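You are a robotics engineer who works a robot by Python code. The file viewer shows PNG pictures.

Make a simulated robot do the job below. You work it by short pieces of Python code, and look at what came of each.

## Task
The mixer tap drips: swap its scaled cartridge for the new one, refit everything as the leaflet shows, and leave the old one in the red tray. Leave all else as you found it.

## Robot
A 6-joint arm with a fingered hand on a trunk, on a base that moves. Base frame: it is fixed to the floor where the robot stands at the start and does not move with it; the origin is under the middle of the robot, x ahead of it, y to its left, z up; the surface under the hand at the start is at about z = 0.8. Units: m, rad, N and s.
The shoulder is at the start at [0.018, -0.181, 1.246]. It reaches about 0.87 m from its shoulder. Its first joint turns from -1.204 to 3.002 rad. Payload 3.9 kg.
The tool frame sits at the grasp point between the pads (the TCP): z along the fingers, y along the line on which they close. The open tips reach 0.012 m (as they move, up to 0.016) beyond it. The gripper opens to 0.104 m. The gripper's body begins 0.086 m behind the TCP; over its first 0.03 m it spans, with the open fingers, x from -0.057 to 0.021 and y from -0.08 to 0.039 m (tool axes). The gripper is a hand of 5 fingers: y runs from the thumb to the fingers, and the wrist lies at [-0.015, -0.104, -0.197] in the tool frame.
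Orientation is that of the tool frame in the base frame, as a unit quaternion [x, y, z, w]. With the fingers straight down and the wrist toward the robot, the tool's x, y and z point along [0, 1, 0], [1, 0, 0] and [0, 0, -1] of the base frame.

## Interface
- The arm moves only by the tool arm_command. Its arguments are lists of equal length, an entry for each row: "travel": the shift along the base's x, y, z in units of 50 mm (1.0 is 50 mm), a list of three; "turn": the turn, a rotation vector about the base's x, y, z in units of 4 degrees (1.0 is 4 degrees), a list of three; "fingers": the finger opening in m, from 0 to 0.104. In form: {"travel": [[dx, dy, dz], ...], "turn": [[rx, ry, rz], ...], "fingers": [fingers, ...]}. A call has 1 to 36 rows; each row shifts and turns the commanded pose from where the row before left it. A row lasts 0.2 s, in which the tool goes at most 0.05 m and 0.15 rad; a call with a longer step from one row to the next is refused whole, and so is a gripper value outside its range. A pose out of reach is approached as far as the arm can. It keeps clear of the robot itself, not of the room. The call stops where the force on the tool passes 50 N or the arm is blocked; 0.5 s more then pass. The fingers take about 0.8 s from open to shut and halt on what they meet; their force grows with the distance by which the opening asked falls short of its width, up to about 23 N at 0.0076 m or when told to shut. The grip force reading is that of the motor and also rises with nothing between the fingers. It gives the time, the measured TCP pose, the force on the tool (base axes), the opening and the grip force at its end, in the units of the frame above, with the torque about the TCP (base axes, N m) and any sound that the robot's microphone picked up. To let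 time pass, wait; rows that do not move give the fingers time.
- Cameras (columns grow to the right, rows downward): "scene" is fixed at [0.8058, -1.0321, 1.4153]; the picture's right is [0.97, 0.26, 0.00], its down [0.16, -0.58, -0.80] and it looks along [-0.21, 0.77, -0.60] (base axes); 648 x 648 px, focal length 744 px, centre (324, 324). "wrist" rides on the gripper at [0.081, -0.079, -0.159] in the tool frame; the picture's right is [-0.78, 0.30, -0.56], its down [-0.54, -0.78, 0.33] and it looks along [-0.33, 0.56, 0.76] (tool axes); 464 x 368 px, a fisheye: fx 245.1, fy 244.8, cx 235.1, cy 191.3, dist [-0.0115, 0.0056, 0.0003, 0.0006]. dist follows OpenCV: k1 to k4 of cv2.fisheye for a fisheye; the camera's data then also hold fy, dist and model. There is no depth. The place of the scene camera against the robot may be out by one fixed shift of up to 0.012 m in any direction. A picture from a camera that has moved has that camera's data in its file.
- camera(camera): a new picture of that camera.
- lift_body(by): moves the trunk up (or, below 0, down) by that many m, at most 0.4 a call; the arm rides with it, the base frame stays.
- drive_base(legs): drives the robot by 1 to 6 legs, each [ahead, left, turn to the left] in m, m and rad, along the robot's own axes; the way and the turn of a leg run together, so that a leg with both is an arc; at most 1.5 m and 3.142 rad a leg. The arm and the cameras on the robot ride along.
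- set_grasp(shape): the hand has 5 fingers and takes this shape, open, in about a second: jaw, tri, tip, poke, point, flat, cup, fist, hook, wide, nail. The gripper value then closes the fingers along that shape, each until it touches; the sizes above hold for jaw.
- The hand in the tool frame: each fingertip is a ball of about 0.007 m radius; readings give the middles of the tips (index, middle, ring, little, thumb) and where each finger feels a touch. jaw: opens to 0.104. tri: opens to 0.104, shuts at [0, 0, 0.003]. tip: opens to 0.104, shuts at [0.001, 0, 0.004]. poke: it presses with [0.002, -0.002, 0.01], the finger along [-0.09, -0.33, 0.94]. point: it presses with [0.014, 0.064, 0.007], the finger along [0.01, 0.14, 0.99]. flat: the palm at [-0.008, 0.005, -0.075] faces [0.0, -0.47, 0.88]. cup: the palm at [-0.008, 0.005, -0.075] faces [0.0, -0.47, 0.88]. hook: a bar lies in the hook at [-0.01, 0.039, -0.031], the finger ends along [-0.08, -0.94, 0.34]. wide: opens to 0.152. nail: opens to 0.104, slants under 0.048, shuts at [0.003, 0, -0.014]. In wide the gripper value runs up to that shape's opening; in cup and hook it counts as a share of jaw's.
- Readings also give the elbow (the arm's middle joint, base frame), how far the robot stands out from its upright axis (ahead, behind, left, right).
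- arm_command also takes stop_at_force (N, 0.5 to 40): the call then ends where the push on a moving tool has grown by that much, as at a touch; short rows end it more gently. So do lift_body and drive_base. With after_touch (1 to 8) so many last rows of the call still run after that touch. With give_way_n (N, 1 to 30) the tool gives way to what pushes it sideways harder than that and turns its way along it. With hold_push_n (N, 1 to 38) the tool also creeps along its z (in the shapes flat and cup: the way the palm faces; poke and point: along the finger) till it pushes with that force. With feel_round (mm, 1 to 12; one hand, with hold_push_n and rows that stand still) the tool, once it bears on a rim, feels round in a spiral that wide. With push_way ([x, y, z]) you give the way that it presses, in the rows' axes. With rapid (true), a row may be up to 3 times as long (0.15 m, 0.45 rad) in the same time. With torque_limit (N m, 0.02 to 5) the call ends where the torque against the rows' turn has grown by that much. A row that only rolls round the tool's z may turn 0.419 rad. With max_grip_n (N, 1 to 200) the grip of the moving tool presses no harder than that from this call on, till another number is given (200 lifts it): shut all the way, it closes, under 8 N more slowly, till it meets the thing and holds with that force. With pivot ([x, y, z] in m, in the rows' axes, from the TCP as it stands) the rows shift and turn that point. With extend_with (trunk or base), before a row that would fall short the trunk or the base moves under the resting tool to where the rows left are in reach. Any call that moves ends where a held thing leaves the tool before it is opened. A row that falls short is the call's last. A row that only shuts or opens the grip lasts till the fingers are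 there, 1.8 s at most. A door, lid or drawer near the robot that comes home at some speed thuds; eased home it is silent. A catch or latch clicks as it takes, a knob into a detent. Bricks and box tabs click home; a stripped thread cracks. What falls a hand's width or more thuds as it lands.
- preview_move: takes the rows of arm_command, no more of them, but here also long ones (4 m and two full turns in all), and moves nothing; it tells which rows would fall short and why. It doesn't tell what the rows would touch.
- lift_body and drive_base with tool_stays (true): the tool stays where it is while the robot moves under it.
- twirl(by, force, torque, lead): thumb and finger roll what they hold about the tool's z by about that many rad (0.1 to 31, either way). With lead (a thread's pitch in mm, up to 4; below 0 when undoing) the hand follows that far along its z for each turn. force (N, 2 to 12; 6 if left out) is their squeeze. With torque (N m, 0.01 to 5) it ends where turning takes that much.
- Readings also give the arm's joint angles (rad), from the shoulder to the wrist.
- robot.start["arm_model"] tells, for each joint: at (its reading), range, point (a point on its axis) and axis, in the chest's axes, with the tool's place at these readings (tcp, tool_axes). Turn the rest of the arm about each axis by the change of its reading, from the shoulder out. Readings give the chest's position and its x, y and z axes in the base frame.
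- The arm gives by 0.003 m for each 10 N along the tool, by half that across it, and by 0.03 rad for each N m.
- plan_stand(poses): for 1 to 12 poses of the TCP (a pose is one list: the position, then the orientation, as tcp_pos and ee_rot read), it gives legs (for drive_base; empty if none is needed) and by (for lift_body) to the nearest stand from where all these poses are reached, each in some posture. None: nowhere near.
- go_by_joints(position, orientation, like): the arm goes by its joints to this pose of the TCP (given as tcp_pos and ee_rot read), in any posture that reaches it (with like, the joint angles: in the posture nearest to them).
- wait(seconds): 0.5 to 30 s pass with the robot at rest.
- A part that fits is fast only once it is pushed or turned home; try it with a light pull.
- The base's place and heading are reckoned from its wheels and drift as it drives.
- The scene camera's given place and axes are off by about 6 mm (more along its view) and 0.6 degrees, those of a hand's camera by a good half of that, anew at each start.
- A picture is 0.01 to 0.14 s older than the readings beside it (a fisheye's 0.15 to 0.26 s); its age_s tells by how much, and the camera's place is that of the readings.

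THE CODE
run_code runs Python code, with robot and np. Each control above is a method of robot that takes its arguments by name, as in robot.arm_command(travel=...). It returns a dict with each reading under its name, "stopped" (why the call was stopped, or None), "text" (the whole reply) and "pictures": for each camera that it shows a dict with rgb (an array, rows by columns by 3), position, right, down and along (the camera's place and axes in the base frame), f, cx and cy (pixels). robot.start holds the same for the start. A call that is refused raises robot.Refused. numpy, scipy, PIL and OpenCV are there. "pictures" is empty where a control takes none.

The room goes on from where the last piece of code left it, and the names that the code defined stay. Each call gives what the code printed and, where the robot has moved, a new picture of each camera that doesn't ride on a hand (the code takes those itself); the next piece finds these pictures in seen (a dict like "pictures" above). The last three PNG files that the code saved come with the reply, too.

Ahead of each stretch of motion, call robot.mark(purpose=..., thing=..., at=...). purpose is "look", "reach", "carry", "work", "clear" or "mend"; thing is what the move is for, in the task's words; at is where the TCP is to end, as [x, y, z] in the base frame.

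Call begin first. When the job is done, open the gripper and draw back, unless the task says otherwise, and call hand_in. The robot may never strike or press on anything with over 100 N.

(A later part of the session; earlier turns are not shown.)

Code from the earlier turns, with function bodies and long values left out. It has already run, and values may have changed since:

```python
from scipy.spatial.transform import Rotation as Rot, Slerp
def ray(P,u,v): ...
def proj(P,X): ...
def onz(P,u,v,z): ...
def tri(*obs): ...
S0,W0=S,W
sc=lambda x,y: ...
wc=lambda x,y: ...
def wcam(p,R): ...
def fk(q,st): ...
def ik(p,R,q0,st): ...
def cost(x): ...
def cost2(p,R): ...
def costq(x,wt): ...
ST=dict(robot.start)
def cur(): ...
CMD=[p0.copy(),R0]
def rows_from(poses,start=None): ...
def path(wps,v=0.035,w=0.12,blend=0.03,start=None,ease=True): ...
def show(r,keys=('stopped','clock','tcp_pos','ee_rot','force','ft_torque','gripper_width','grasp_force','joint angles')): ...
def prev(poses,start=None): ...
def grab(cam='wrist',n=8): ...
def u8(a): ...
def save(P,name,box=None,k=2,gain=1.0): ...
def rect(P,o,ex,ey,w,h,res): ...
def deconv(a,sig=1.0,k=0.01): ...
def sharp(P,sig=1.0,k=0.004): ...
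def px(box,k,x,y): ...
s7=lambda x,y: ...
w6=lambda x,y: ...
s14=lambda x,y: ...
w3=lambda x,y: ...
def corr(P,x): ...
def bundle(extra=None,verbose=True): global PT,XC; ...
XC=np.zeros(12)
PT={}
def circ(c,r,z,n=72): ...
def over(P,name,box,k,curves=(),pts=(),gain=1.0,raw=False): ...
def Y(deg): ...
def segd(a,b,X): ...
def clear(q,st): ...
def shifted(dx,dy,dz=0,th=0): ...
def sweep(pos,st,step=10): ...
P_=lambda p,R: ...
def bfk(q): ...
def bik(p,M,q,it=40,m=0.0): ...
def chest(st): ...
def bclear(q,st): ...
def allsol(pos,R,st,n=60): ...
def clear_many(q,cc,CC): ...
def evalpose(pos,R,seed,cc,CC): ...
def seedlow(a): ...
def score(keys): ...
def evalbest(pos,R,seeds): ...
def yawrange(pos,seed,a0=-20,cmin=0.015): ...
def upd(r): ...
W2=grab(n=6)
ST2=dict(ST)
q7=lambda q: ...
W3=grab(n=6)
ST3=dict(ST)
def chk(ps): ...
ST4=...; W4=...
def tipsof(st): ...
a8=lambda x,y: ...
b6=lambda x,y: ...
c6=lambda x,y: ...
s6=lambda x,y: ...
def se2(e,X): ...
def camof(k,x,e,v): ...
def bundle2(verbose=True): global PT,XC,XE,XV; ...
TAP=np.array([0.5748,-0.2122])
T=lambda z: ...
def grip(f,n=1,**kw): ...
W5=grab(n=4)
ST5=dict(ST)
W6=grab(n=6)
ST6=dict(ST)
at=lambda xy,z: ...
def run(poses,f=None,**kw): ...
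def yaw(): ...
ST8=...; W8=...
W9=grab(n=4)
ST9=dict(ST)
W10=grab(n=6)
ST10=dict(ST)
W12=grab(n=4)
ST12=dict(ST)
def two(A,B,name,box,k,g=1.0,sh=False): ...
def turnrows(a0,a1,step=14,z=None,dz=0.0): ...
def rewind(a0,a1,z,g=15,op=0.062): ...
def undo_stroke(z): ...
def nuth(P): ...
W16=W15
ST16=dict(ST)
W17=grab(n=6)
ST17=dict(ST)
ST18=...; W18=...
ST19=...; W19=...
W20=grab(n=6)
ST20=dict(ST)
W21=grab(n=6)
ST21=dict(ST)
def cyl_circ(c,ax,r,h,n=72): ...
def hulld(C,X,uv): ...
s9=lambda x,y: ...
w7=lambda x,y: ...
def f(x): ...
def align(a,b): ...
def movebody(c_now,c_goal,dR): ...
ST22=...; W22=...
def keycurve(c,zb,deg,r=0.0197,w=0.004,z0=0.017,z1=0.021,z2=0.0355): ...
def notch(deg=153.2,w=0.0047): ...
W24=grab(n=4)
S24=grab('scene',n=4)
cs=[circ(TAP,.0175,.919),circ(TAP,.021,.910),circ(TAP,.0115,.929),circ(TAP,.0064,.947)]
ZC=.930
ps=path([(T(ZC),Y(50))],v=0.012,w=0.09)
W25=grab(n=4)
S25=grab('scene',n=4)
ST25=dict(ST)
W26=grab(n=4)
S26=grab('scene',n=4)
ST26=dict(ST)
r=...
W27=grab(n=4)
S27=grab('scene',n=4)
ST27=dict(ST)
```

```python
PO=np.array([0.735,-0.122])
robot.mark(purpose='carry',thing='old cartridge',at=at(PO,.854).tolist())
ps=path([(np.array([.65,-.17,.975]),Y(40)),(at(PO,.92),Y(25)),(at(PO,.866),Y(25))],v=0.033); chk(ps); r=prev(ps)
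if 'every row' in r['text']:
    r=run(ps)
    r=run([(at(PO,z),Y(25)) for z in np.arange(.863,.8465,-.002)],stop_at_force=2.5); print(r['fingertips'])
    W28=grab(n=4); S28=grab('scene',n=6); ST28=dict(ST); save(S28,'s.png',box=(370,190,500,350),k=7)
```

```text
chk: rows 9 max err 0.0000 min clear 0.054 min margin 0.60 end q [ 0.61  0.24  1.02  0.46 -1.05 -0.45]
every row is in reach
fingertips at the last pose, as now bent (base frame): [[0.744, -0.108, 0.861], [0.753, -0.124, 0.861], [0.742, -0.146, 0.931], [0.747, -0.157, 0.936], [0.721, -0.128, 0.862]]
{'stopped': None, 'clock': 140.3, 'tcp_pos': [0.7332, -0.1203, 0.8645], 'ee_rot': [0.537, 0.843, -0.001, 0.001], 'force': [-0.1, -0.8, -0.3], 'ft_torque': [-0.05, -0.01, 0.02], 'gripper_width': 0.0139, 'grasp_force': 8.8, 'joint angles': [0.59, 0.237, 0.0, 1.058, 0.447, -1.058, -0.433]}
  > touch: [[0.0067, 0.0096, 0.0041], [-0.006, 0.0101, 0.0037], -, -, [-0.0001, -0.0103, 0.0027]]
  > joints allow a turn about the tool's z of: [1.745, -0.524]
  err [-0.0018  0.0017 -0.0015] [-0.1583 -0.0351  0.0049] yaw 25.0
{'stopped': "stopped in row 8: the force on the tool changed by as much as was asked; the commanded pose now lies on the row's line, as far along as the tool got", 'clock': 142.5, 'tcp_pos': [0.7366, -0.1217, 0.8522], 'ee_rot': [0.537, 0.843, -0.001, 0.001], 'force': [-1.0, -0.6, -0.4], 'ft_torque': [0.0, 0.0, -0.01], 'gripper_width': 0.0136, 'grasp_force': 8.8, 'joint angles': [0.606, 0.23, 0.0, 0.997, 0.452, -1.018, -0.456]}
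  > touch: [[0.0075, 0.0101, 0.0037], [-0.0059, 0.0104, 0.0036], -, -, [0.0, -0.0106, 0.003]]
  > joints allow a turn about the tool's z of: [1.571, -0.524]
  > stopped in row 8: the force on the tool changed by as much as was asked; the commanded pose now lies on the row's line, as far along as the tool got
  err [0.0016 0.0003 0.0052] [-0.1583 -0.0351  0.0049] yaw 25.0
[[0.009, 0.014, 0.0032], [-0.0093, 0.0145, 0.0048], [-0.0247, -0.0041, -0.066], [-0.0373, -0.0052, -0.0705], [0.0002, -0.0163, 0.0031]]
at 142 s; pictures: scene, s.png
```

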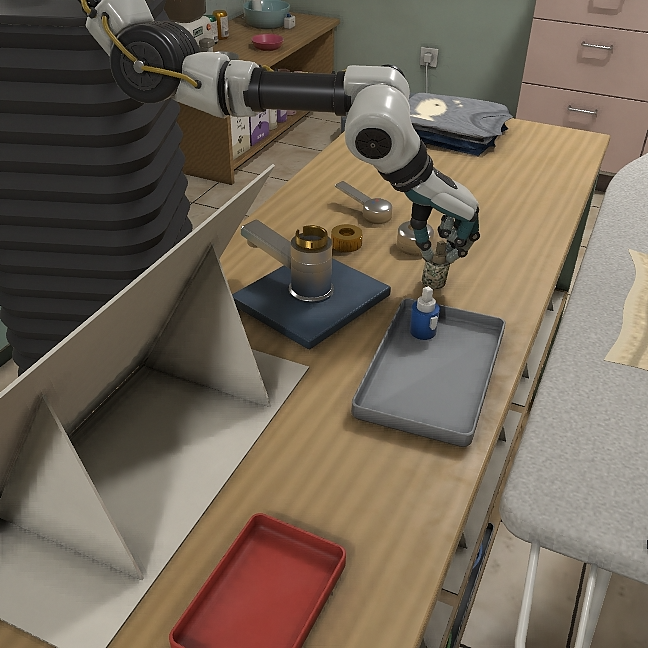

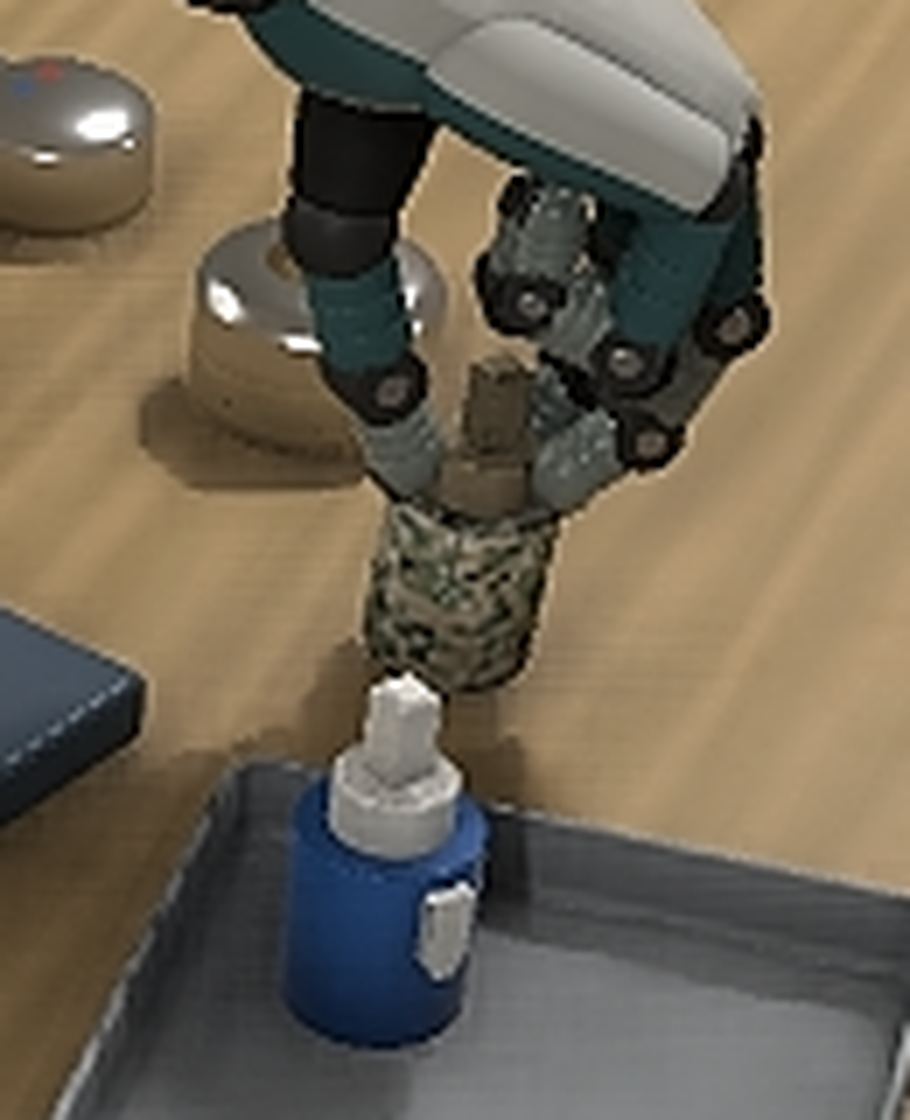

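```python
GO=dict(park=CMD[0].copy()); print(GO)
robot.mark(purpose='clear',thing='old cartridge',at=at(PO,.90).tolist())
r=run([(CMD[0].copy(),CMD[1])]*2,f=[0.028,0.042])
NC=PT['stem'][:2].copy(); ZK=.8565
robot.mark(purpose='reach',thing='new cartridge',at=at(NC,ZK).tolist())
ps=path([(at(PO,.905),Y(25)),(at(NC,.905),Y(-55)),(at(NC,ZK),Y(-68))],v=0.03,w=0.135,blend=0.012)
o=chk(ps+[(at(NC,ZK),Y(a)) for a in range(-60,31,10)]); print(o[-11:].round(3)); print(np.array([p for p,R in ps])); r=prev(ps)
if 'every row' in r['text']:
    r=run(ps,f=0.042); print(r['fingertips'])
    W29=grab(n=4); S29=grab('scene',n=4); ST29=dict(ST)
    zb=PT['stem'][2]-.068
    cs=[circ(NC,.0175,zb),circ(NC,.0175,zb+.04),circ(NC,.0115,zb+.05),circ(NC,.0064,zb+.068)]
    over(S29,'s.png',(380,230,480,350),9,cs,tipsof(ST)[[0,1,4]]); over(sharp(W29,1,.02),'w.png',(170,180,280,290),10,cs,tipsof(ST)[[0,1,4]],gain=1.4)
```

```text
{'park': array([ 0.735 , -0.122 ,  0.8522])}
{'stopped': None, 'clock': 144.2, 'tcp_pos': [0.7344, -0.1224, 0.8532], 'ee_rot': [0.537, 0.843, -0.001, 0.001], 'force': [0.4, -0.3, -0.1], 'ft_torque': [-0.01, 0.01, -0.01], 'gripper_width': 0.0413, 'grasp_force': 0.0, 'joint angles': [0.6, 0.232, 0.0, 1.005, 0.452, -1.021, -0.454]}
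  > mean force: [0.13, 0.04, 0.26]
  > joints allow a turn about the tool's z of: [1.571, -0.524]
  err [-0.0006 -0.0004  0.001 ] [-0.1583 -0.0351  0.0049] yaw 25.0
chk: rows 25 max err 0.0000 min clear 0.019 min margin 0.35 end q [ 0.8   0.46  0.6   0.81 -1.   -0.9 ]
[[ 0.854  0.184  0.381 -0.555 -1.08   1.466  0.     0.163  0.346]
 [ 0.76   0.199  0.56  -0.489 -1.07   1.292  0.     0.152  0.525]
 [ 0.683  0.221  0.703 -0.397 -1.03   1.088  0.     0.137  0.623]
 [ 0.629  0.247  0.803 -0.284 -0.984  0.881  0.     0.121  0.649]
 [ 0.592  0.277  0.875 -0.15  -0.942  0.664  0.     0.103  0.679]
 [ 0.57   0.31   0.921  0.005 -0.912  0.435  0.     0.086  0.712]
 [ 0.565  0.345  0.941  0.175 -0.896  0.194  0.     0.068  0.747]
 [ 0.577  0.381  0.933  0.353 -0.899 -0.058  0.     0.052  0.782]
 [ 0.612  0.413  0.888  0.527 -0.92  -0.32   0.     0.037  0.814]
 [ 0.676  0.439  0.793  0.684 -0.957 -0.593  0.     0.026  0.758]
 [ 0.796  0.455  0.598  0.809 -0.996 -0.896  0.     0.019  0.563]]
[[ 0.735  -0.122   0.8656]
 [ 0.735  -0.1221  0.8951]
 [ 0.7351 -0.1299  0.905 ]
 [ 0.7352 -0.1417  0.905 ]
 [ 0.7353 -0.1535  0.905 ]
 [ 0.7355 -0.1652  0.905 ]
 [ 0.7356 -0.177   0.905 ]
 [ 0.7357 -0.1888  0.905 ]
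 [ 0.7359 -0.2005  0.905 ]
 [ 0.736  -0.2123  0.905 ]
 [ 0.7361 -0.2241  0.905 ]
 [ 0.7362 -0.2358  0.905 ]
 [ 0.7363 -0.2444  0.8973]
 [ 0.7363 -0.2447  0.8694]
 [ 0.7363 -0.2447  0.8565]]
every row is in reach
fingertips at the last pose, as now bent (base frame): [[0.755, -0.267, 0.853], [0.74, -0.274, 0.853], [0.711, -0.248, 0.913], [0.7, -0.251, 0.919], [0.726, -0.218, 0.854]]
{'stopped': None, 'clock': 147.9, 'tcp_pos': [0.7365, -0.2438, 0.8561], 'ee_rot': [0.982, 0.191, -0.001, 0.0], 'force': [-0.4, 0.6, -0.6], 'ft_torque': [0.0, -0.01, -0.02], 'gripper_width': 0.0414, 'grasp_force': 0.0, 'joint angles': [0.85, 0.178, 0.0, 0.403, -0.559, -1.098, 1.463]}
  > joints allow a turn about the tool's z of: [0.0, -1.745]
  err [ 0.0002  0.0009 -0.0004] [-0.0219  0.1124  0.0133] yaw -68.0
[[0.0093, 0.0282, 0.0034], [-0.0078, 0.0276, 0.0038], [-0.0246, -0.0069, -0.0553], [-0.0365, -0.0079, -0.0619], [0.0, -0.0296, 0.0033]]
at 148 s; pictures: scene, s.png, w.png
```

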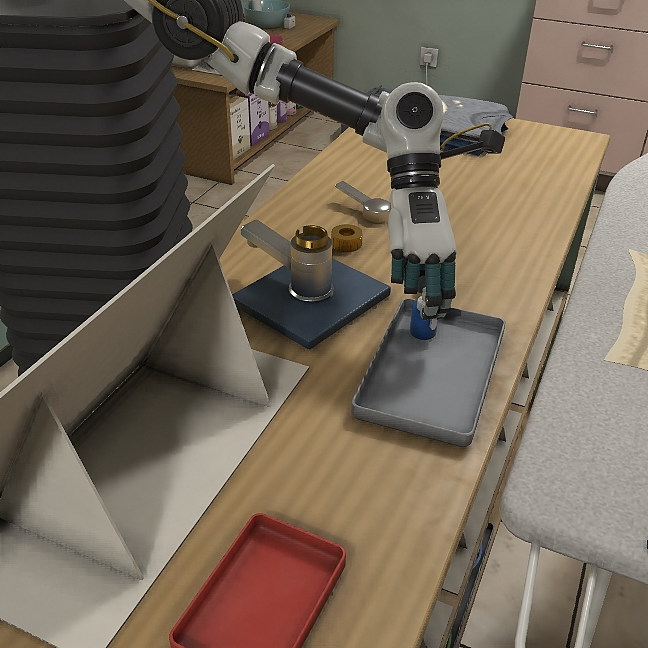

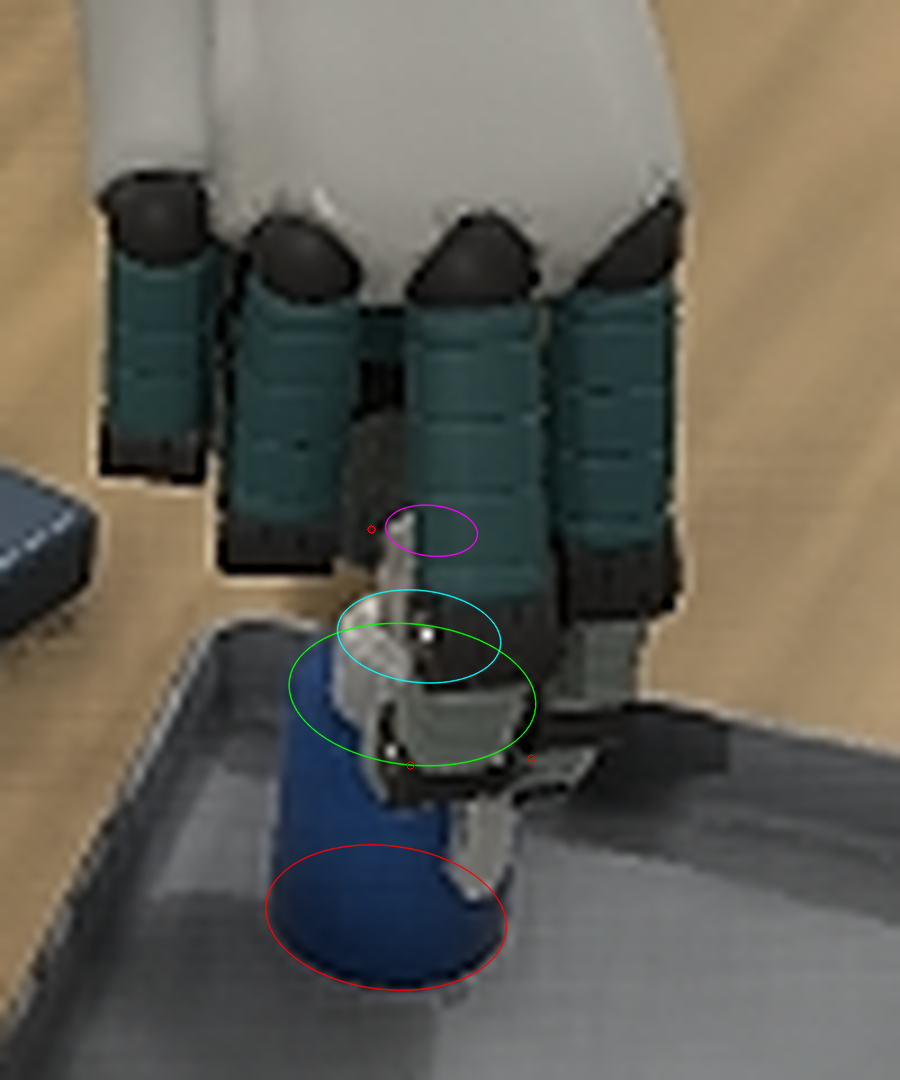

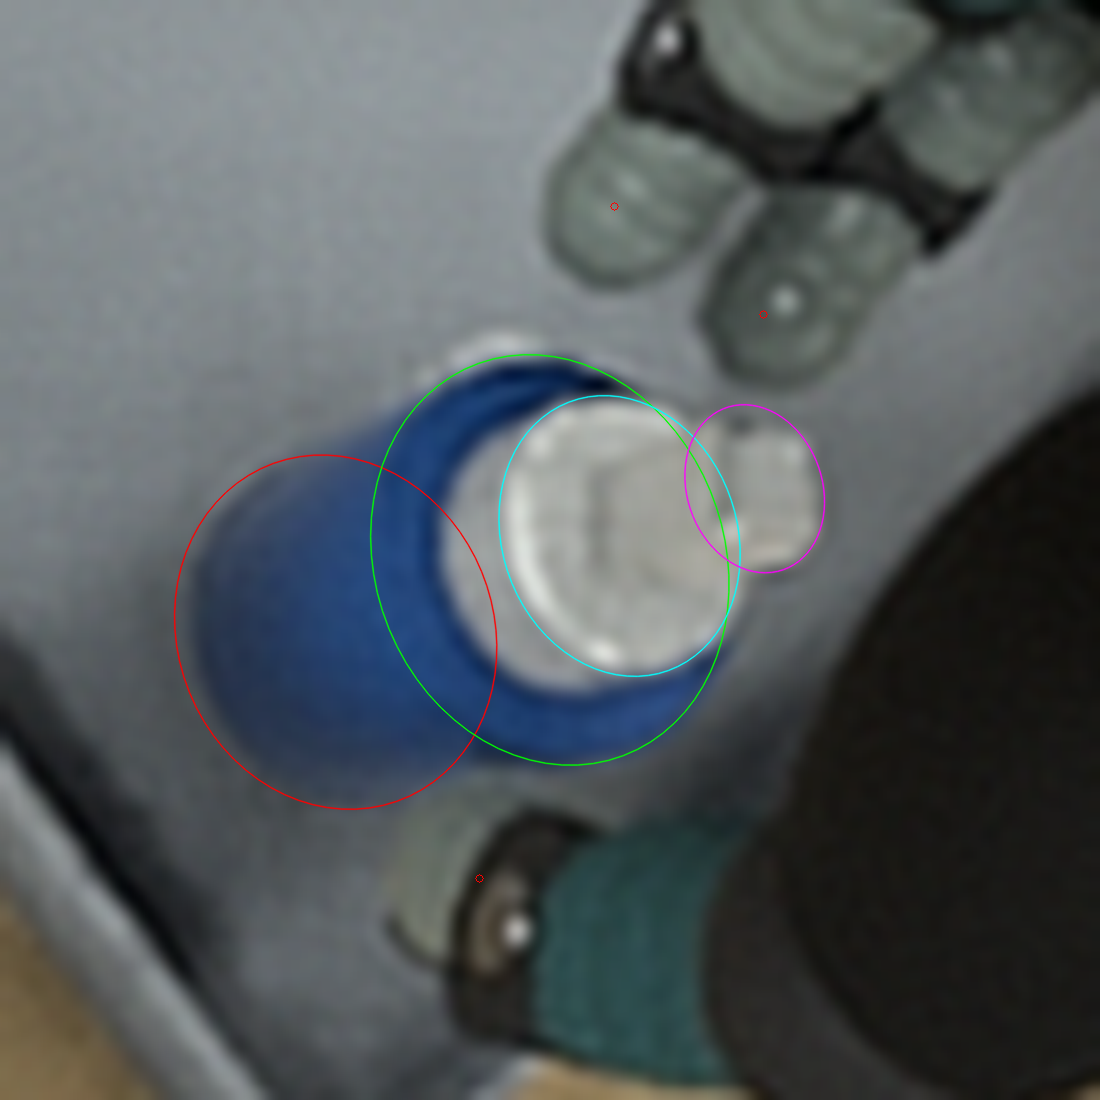

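```python
ZK=.858
r=run([(at(NC,ZK),Y(-68))]*3,f=[0.03,0.0,0.0],max_grip_n=9); print(r['fingertips'])
W30=grab(n=4); ST30=dict(ST)
if 0.011<r['gripper_width']<0.022:
    robot.mark(purpose='work',thing='new cartridge',at=at(NC,ZK).tolist())
    ps=[(at(NC,ZK+.004),Y(-68))]+[(at(NC,ZK+.006),Y(a)) for a in (-62,-50,-37,-24,-11,2,14,21)]+[(at(NC,ZK+.004),Y(24))]
    r=run(ps)
    r=run([(at(NC,z),Y(24)) for z in np.arange(ZK+.002,ZK-.0065,-.002)],stop_at_force=2.5); print(r['fingertips'])
W31=grab(n=4); S31=grab('scene',n=4); ST31=dict(ST)
two(W30,W31,'w.png',(170,180,280,290),6,1.4,True); over(S31,'s.png',(385,250,475,350),10,cs+[keycurve(NC,zb,45)]);
```

```text
{'stopped': None, 'clock': 149.5, 'tcp_pos': [0.737, -0.244, 0.8595], 'ee_rot': [0.982, 0.191, -0.002, 0.0], 'force': [-0.5, -0.4, 0.1], 'ft_torque': [0.01, -0.02, 0.03], 'gripper_width': 0.0141, 'grasp_force': 6.2, 'joint angles': [0.843, 0.18, 0.0, 0.422, -0.553, -1.11, 1.452]}
  > mean force: [0.53, 0.08, 0.36]
  > touch: [[0.0058, 0.0081, 0.0046], [-0.0057, 0.0097, 0.0048], -, -, [-0.0003, -0.0114, 0.0054]]
  > joints allow a turn about the tool's z of: [0.0, -1.745]
  err [0.0007 0.0007 0.0015] [-0.0437  0.2249  0.0133] yaw -68.0
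[[0.0091, 0.0115, 0.0035], [-0.0083, 0.0157, 0.0044], [-0.0253, -0.0071, -0.0579], [-0.0362, -0.0082, -0.0638], [-0.0006, -0.0163, 0.0031]]
{'stopped': None, 'clock': 152.1, 'tcp_pos': [0.7378, -0.2445, 0.865], 'ee_rot': [0.544, 0.839, 0.003, -0.001], 'force': [0.4, -0.7, 1.6], 'ft_torque': [-0.01, -0.03, -0.04], 'gripper_width': 0.0111, 'grasp_force': 8.2, 'joint angles': [0.696, 0.452, 0.0, 0.796, 0.726, -1.005, -0.668]}
  > touch: [[0.0045, 0.0064, 0.0093], [-0.0043, 0.0109, 0.0106], -, -, [0.0012, -0.0076, 0.0042]]
  > joints allow a turn about the tool's z of: [1.571, -0.175]
  err [0.0015 0.0002 0.003 ] [ 0.3507 -0.0911  0.082 ] yaw 24.1
{'stopped': "stopped in row 2: the force on the tool changed by as much as was asked; the commanded pose now lies on the row's line, as far along as the tool got", 'clock': 153.0, 'tcp_pos': [0.7382, -0.2448, 0.8648], 'ee_rot': [0.545, 0.838, 0.0, -0.003], 'force': [0.5, -0.4, 2.5], 'ft_torque': [0.03, -0.01, -0.01], 'gripper_width': 0.0098, 'grasp_force': 8.8, 'joint angles': [0.702, 0.45, 0.0, 0.789, 0.726, -1.005, -0.668]}
  > touch: [[0.0055, 0.0067, 0.0096], [-0.0055, 0.0106, 0.0101], -, -, [0.0014, -0.0071, 0.0045]]
  > joints allow a turn about the tool's z of: [1.745, -0.175]
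  > stopped in row 2: the force on the tool changed by as much as was asked; the commanded pose now lies on the row's line, as far along as the tool got
  err [ 0.0019 -0.0001  0.0128] [ 0.1873  0.2884 -0.0766] yaw 23.9
[[0.0094, 0.0078, 0.0029], [-0.009, 0.0129, 0.0042], [-0.0251, -0.0056, -0.0652], [-0.0367, -0.005, -0.0697], [0.0002, -0.0118, 0.0019]]
at 153 s; pictures: scene, w.png, s.png
```

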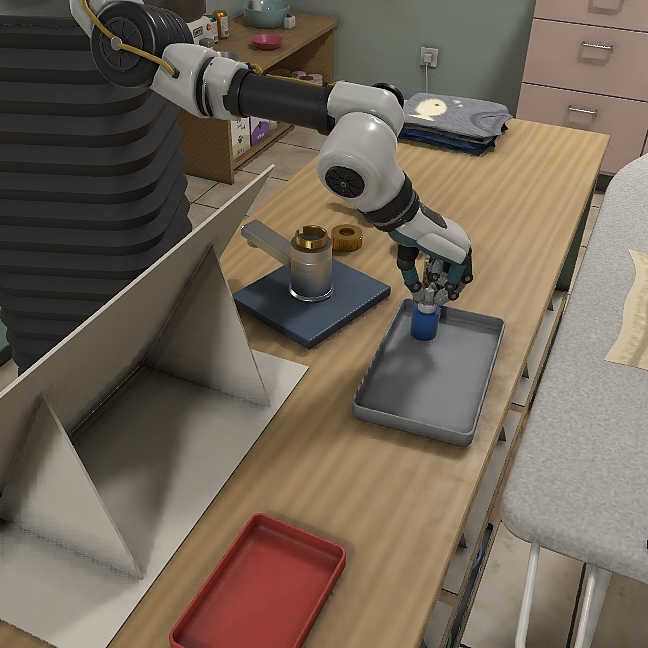

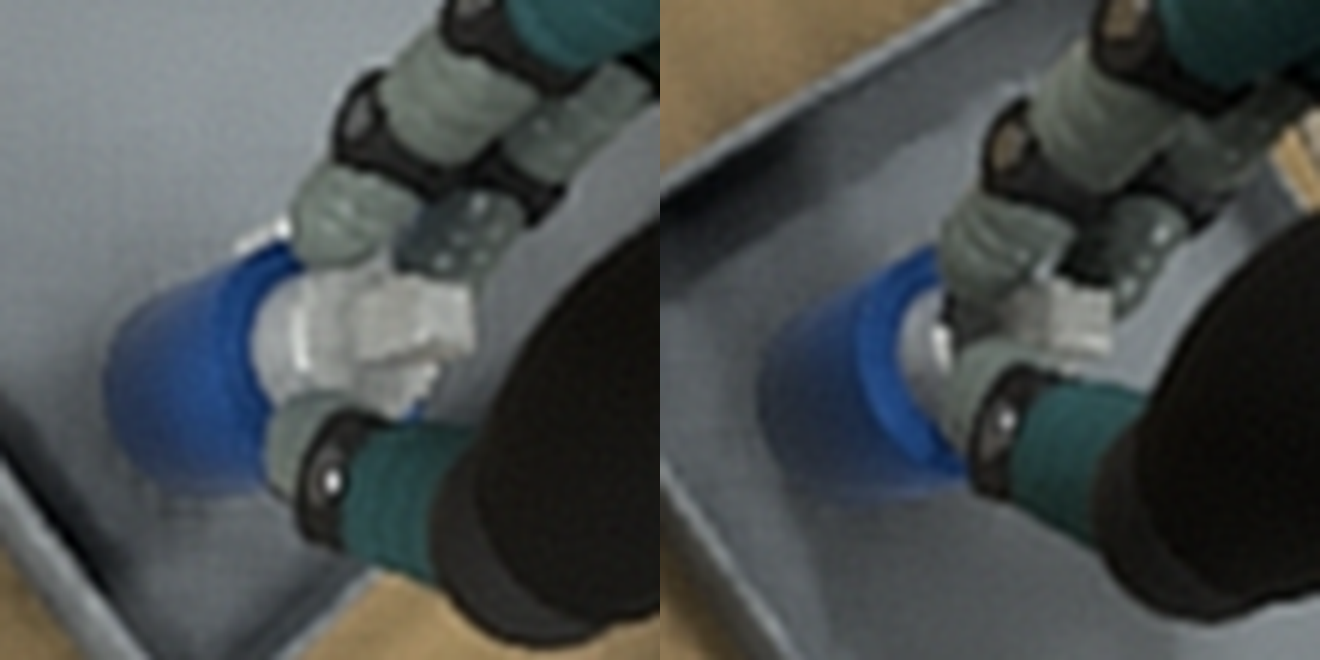

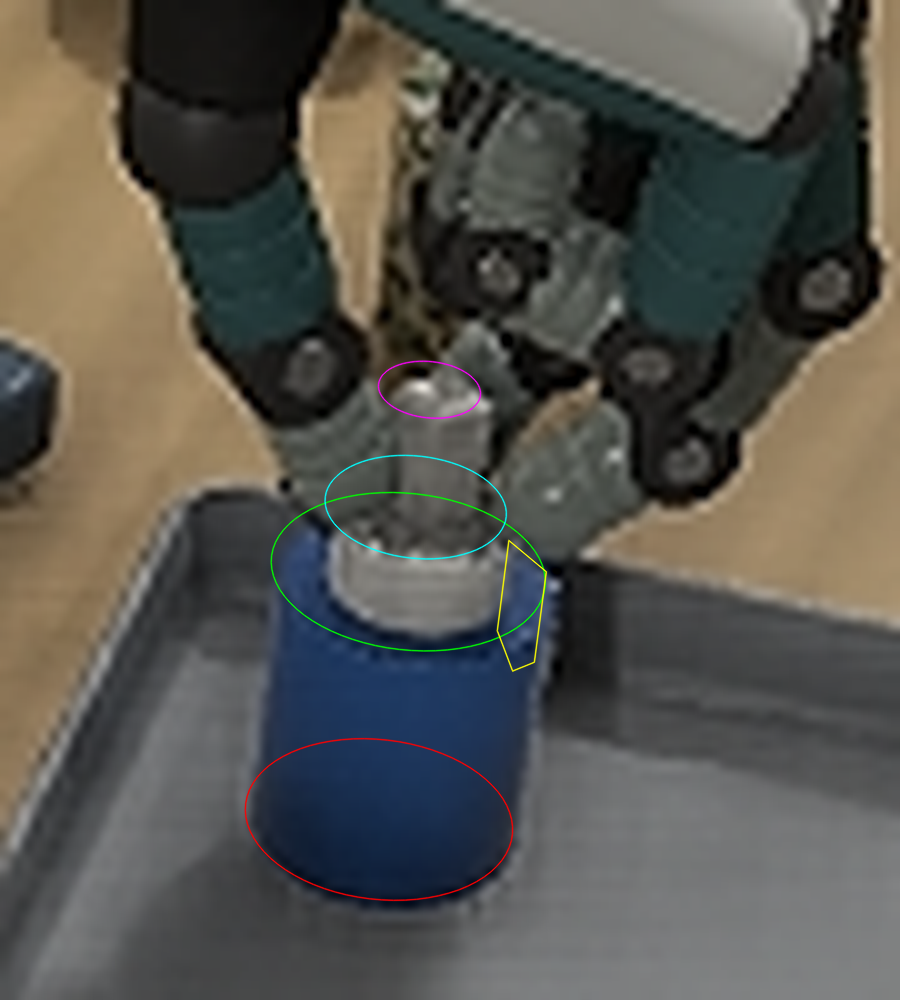

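```python
robot.mark(purpose='reach',thing='new cartridge',at=at(NC,.843).tolist())
NC2=NC+[0.0012,-0.0003]
ps=[(CMD[0].copy(),CMD[1])]*2+path([(at(NC2,.843),Y(-58))],w=0.14); chk(ps)
r=run(ps,f=[0.024,0.052]+[0.052]*(len(ps)-2)); print(r['fingertips'])
W32=grab(n=8); S32=grab('scene',n=4); ST32=dict(ST)
cs=[circ(NC2,.0175,zb),circ(NC2,.0175,zb+.04),circ(NC2,.0115,zb+.05),circ(NC2,.0064,zb+.068),keycurve(NC2,zb,45)]
over(S32,'s.png',(385,250,475,350),10,cs); over(sharp(W32,1,.01),'w.png',(180,180,290,290),10,cs,tipsof(ST)[[0,1,4]],gain=1.2);
```

```text
chk: rows 14 max err 0.0000 min clear 0.022 min margin 0.43 end q [ 0.78  0.2   0.46 -0.51 -0.99  1.3 ]
{'stopped': None, 'clock': 157.6, 'tcp_pos': [0.7366, -0.2467, 0.8455], 'ee_rot': [0.961, 0.276, 0.0, 0.001], 'force': [0.3, 0.2, -0.4], 'ft_torque': [0.03, 0.0, -0.04], 'gripper_width': 0.0516, 'grasp_force': 0.0, 'joint angles': [0.759, 0.197, 0.0, 0.531, -0.499, -1.023, 1.281]}
  > joints allow a turn about the tool's z of: [0.175, -1.396]
  err [-0.0009 -0.0017  0.0025] [-0.1102 -0.0316  0.0482] yaw -58.0
[[0.0078, 0.0329, 0.0039], [-0.0089, 0.0329, 0.004], [-0.0257, -0.0069, -0.0548], [-0.0362, -0.008, -0.0617], [-0.0003, -0.0341, 0.0022]]
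at 158 s; pictures: scene, s.png, w.png
```

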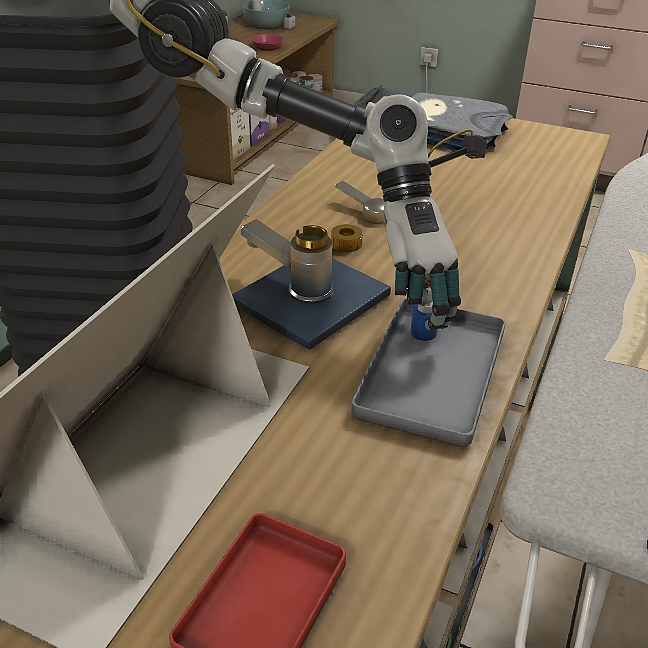

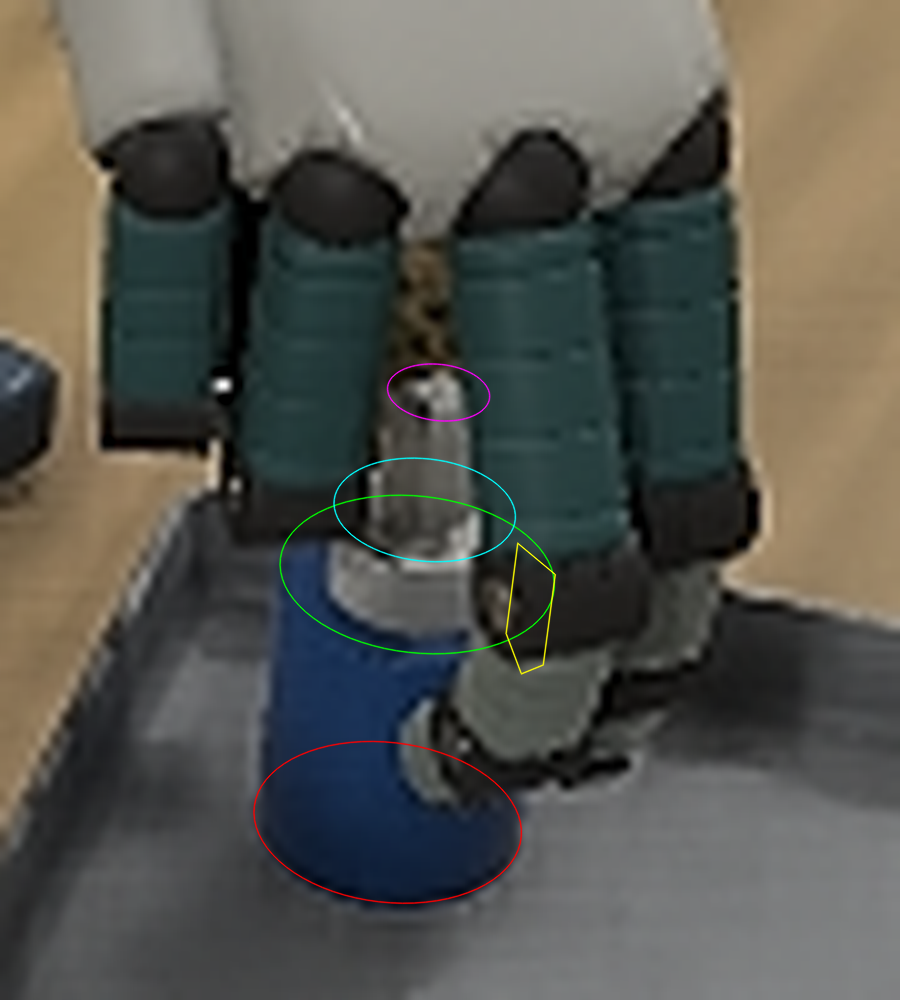

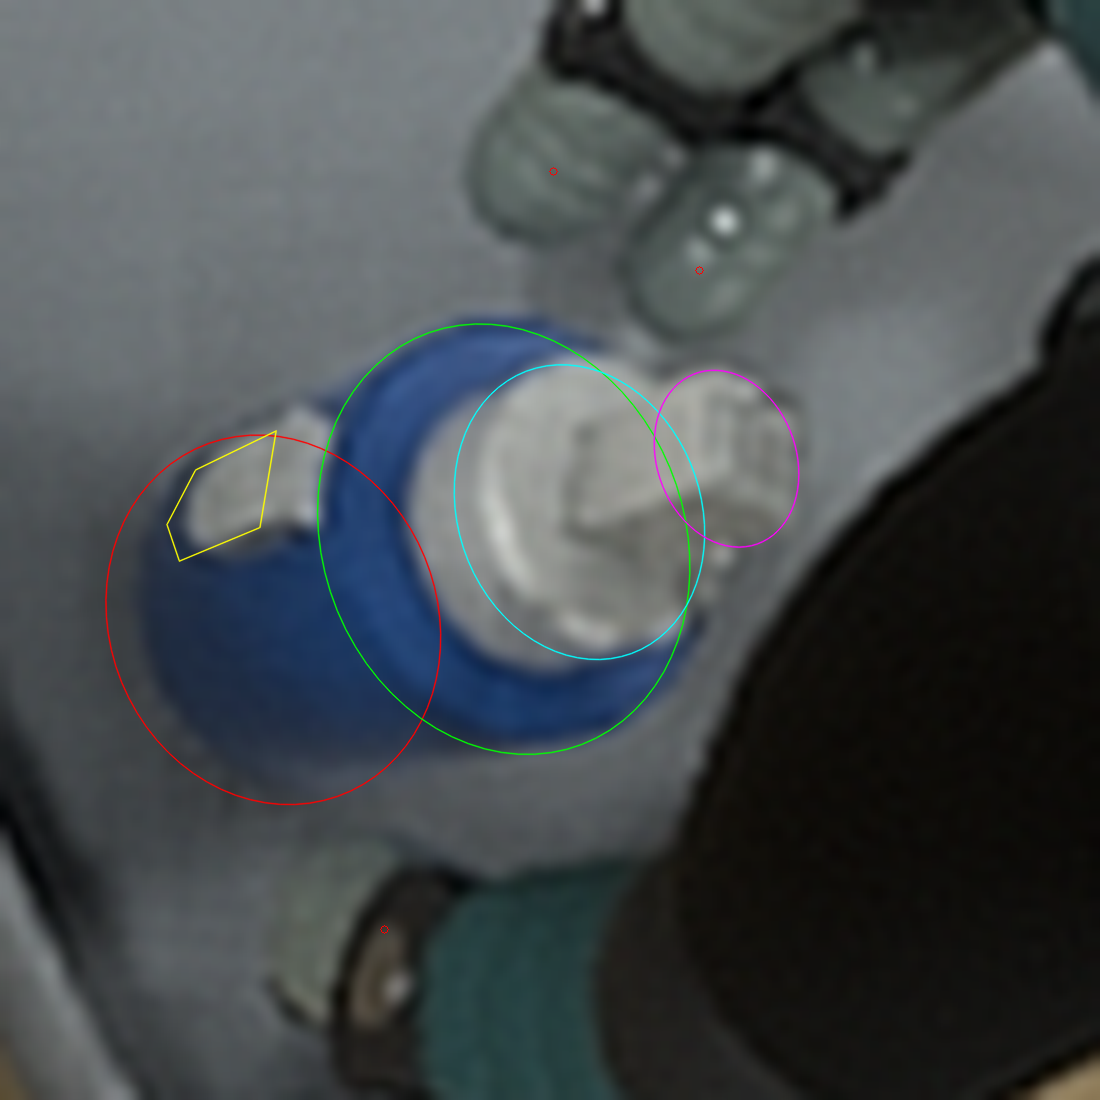

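```python
r=grip(0.0,3,max_grip_n=12)
W33=grab(n=8); ST33=dict(ST)
pairs=[(W2,ST2),(W3,ST3),(W4,ST4),(W5,ST5),(W6,ST6),(W8,ST8),(W9,ST9),(W10,ST10),(W12,ST12),(W16,ST16),(W17,ST17),(W18,ST18),(W19,ST19),(W20,ST20),(W21,ST21),(W22,ST22),(W25,ST25),(W26,ST26),(W27,ST27),(W28,ST28),(W29,ST29),(W30,ST30),(W31,ST31),(W32,ST32),(W33,ST33)]
Ts=np.array([Rot.from_quat(st['ee_rot']).inv().apply(Wk['position']-np.array(st['tcp_pos'])) for Wk,st in pairs]); Bs=np.array([Rot.from_quat(st['ee_rot']).inv().apply([Wk['right'],Wk['down'],Wk['along']]) for Wk,st in pairs])
print(Ts.mean(0),Ts.std(0),Bs.std(0))
WT=dict(W0); WT['position']=Ts.mean(0); WT['right'],WT['down'],WT['along']=Bs.mean(0); WT=corr(WT,XC)
def toolcam(P):
    Q=dict(WT); Q['rgb']=sharp(P,1,.01)['rgb']; return Q
def tcirc(c,r,z): return circ(c,r,z)
def cart_tool(c,ztop,keydeg):
    # tool frame: z points down; keydeg is counted in the world's sense from the tool's y
    out=[tcirc(c,.0175,ztop+.04),tcirc(c,.0175,ztop),tcirc(c,.0115,ztop-.01),tcirc(c,.0064,ztop-.028)]
    k=keycurve([0,0],0,keydeg); out.append(np.c_[c[0]+k[:,1],c[1]+k[:,0],ztop+.04-k[:,2]]); return out
over(toolcam(W33),'w.png',(180,180,290,290),10,cart_tool([0,0],-.002,103),np.array(ST['fingertips'])[[0,1,4]],gain=1.2,raw=True);
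```

```text
{'stopped': None, 'clock': 159.5, 'tcp_pos': [0.7364, -0.2467, 0.8451], 'ee_rot': [0.961, 0.277, 0.0, 0.001], 'force': [-0.5, -0.5, 0.2], 'ft_torque': [0.03, 0.02, 0.01], 'gripper_width': 0.029, 'grasp_force': 9.0, 'joint angles': [0.759, 0.197, 0.0, 0.531, -0.497, -1.021, 1.279]}
  > mean force: [-0.17, 0.1, 0.19]
  > touch: [[0.007, 0.0149, 0.0031], [-0.0064, 0.015, 0.0036], -, -, [0.0007, -0.0185, 0.0022]]
  > joints allow a turn about the tool's z of: [0.175, -1.396]
  err [-0.0011 -0.0017  0.0021] [-0.1101 -0.0316  0.1583] yaw -57.8
  tips [[0.0086, 0.0201, 0.0031], [-0.0092, 0.0197, 0.0034], [-0.0247, -0.007, -0.0609], [-0.0365, -0.0074, -0.0675], [-0.0005, -0.0231, 0.0038]]
[ 0.0819 -0.0784 -0.1589] [0.0009 0.0008 0.0006] [[0.0007 0.0017 0.0009]
 [0.0013 0.0009 0.0013]
 [0.0014 0.001  0.0008]]
at 160 s; pictures: scene, w.png
```

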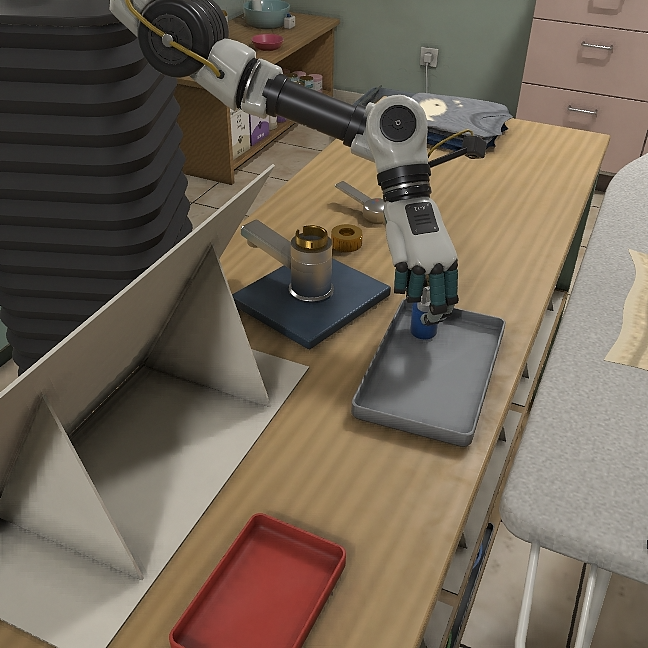

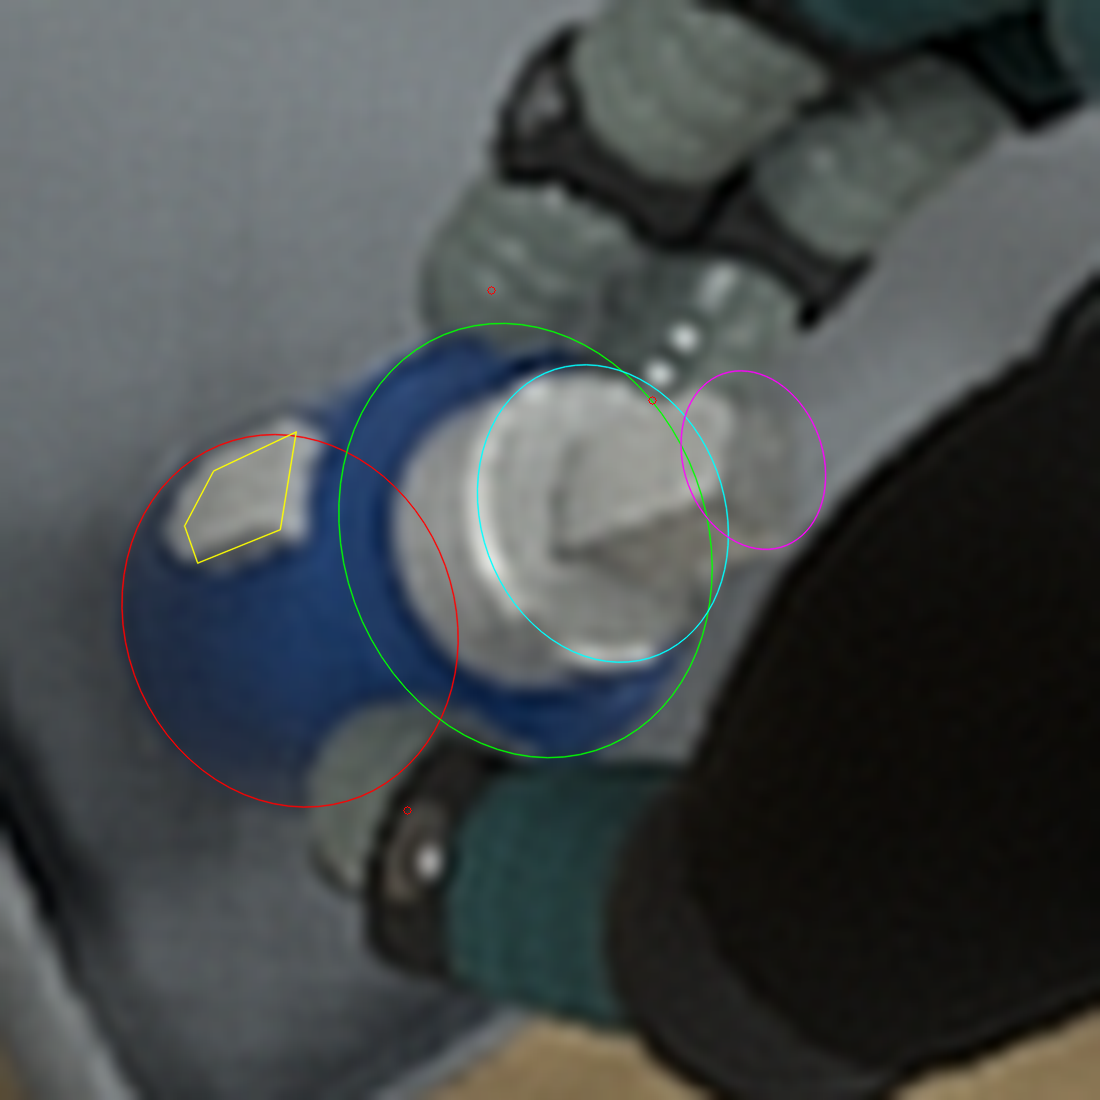

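```python
robot.mark(purpose='carry',thing='new cartridge',at=T(.925).tolist())
r=run([(at(NC2,.846),Y(-58)),(at(NC2,.852),Y(-57)),(at(NC2,.858),Y(-55))]); print(r['fingertips'])
W34=grab(n=8); S34=grab('scene',n=4); ST34=dict(ST)
two(W33,W34,'w.png',(180,180,290,290),6,1.3,True); save(S34,'s.png',box=(385,250,475,350),k=8)
```

```text
{'stopped': None, 'clock': 160.6, 'tcp_pos': [0.7373, -0.2463, 0.8609], 'ee_rot': [0.954, 0.3, -0.002, 0.0], 'force': [0.1, 0.6, 0.2], 'ft_torque': [-0.01, -0.01, 0.03], 'gripper_width': 0.0289, 'grasp_force': 8.4, 'joint angles': [0.714, 0.206, 0.0, 0.668, -0.445, -1.079, 1.18]}
  > touch: [[0.0064, 0.0163, 0.004], [-0.0068, 0.0159, 0.0039], -, -, [0.0005, -0.0184, 0.0026]]
  > joints allow a turn about the tool's z of: [0.175, -1.571]
  err [-0.0002 -0.0013  0.0029] [-0.0689  0.2186 -0.0869] yaw -55.1
[[0.0081, 0.0203, 0.0029], [-0.0092, 0.0197, 0.0034], [-0.0251, -0.0059, -0.066], [-0.037, -0.0053, -0.0714], [-0.0005, -0.0231, 0.0038]]
at 161 s; pictures: scene, w.png, s.png
```

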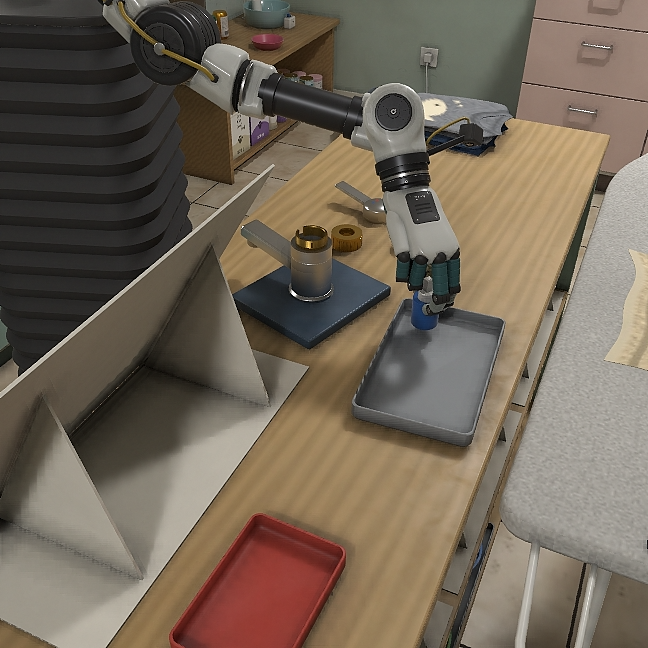

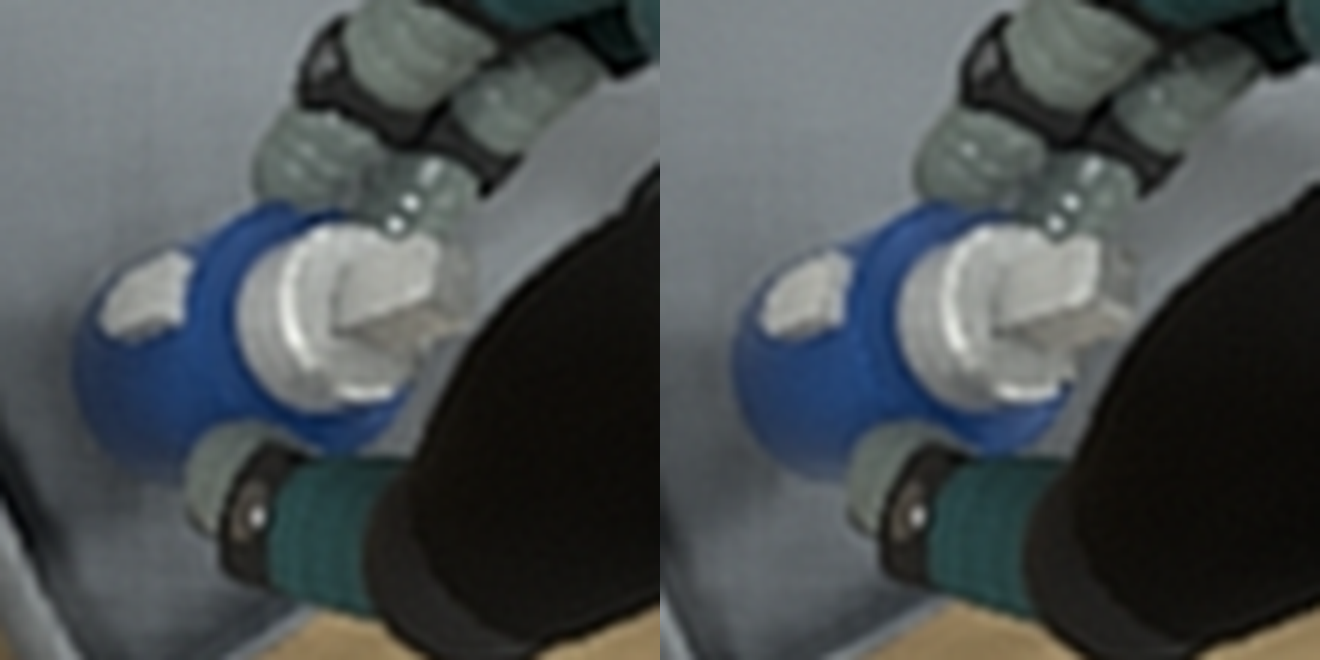

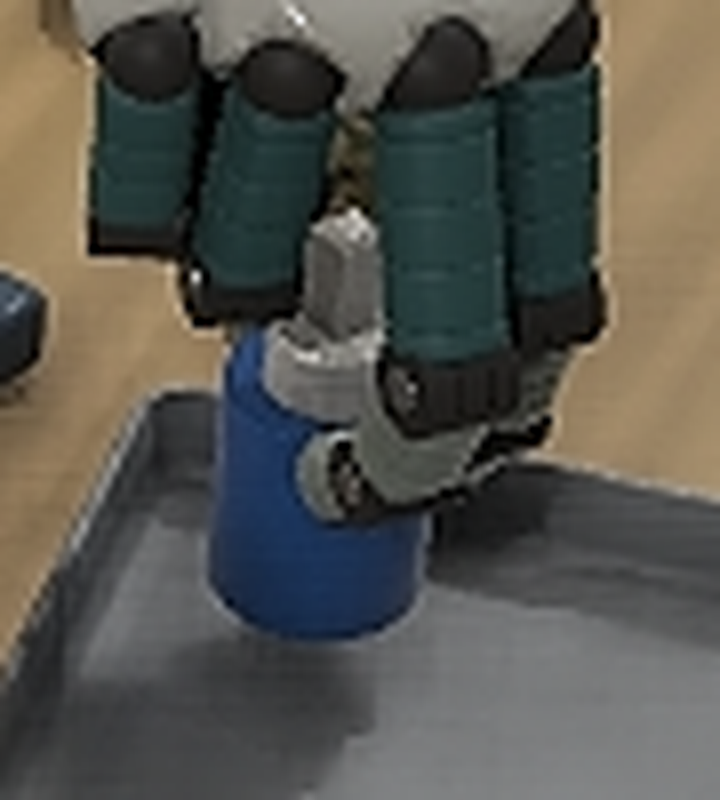

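```python
ps=path([(np.array([.73,-.24,.92]),Y(-40)),(np.array([.66,-.222,.972]),Y(0)),(T(.972),Y(46)),(T(.958),Y(50))],v=0.03,w=0.12,blend=0.012); chk(ps); r=prev(ps)
if 'every row' in r['text']:
    r=run(ps); print(r['fingertips'])
    W35=grab(n=10); S35=grab('scene',n=8); ST35=dict(ST)
    cs=[circ(TAP,.0175,.918),circ(TAP,.0175,.958),circ(TAP,.021,.910),keycurve(TAP,.918,153.2),notch()]
    over(S35,'s.png',(275,170,350,270),12,cs); over(sharp(W35,1,.01),'w.png',(170,190,270,290),11,cs,gain=1.4)
```

```text
chk: rows 17 max err 0.0000 min clear 0.042 min margin 0.62 end q [ 0.04  0.91  1.82  1.25 -1.19 -0.52]
every row is in reach
fingertips at the last pose, as now bent (base frame): [[0.581, -0.191, 0.957], [0.594, -0.202, 0.956], [0.591, -0.232, 1.026], [0.599, -0.24, 1.031], [0.56, -0.229, 0.957]]
{'stopped': None, 'clock': 165.2, 'tcp_pos': [0.5748, -0.2112, 0.9609], 'ee_rot': [0.345, 0.939, 0.001, -0.002], 'force': [0.7, -1.4, 0.3], 'ft_torque': [0.03, 0.0, -0.03], 'gripper_width': 0.0273, 'grasp_force': 11.8, 'joint angles': [0.052, 0.901, 0.0, 1.843, 1.223, -1.216, -0.494]}
  > touch: [[0.0068, 0.016, 0.0039], [-0.0066, 0.0163, 0.0035], -, -, [-0.0001, -0.0178, 0.0028]]
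  > joints allow a turn about the tool's z of: [2.443, -0.873]
  err [0.     0.001  0.0029] [ 0.186   0.1761 -0.3479] yaw 49.7
[[0.0082, 0.0201, 0.0042], [-0.0092, 0.0197, 0.0034], [-0.0243, -0.0043, -0.0656], [-0.037, -0.0053, -0.0714], [-0.0005, -0.0231, 0.0038]]
at 165 s; pictures: scene, s.png, w.png
```

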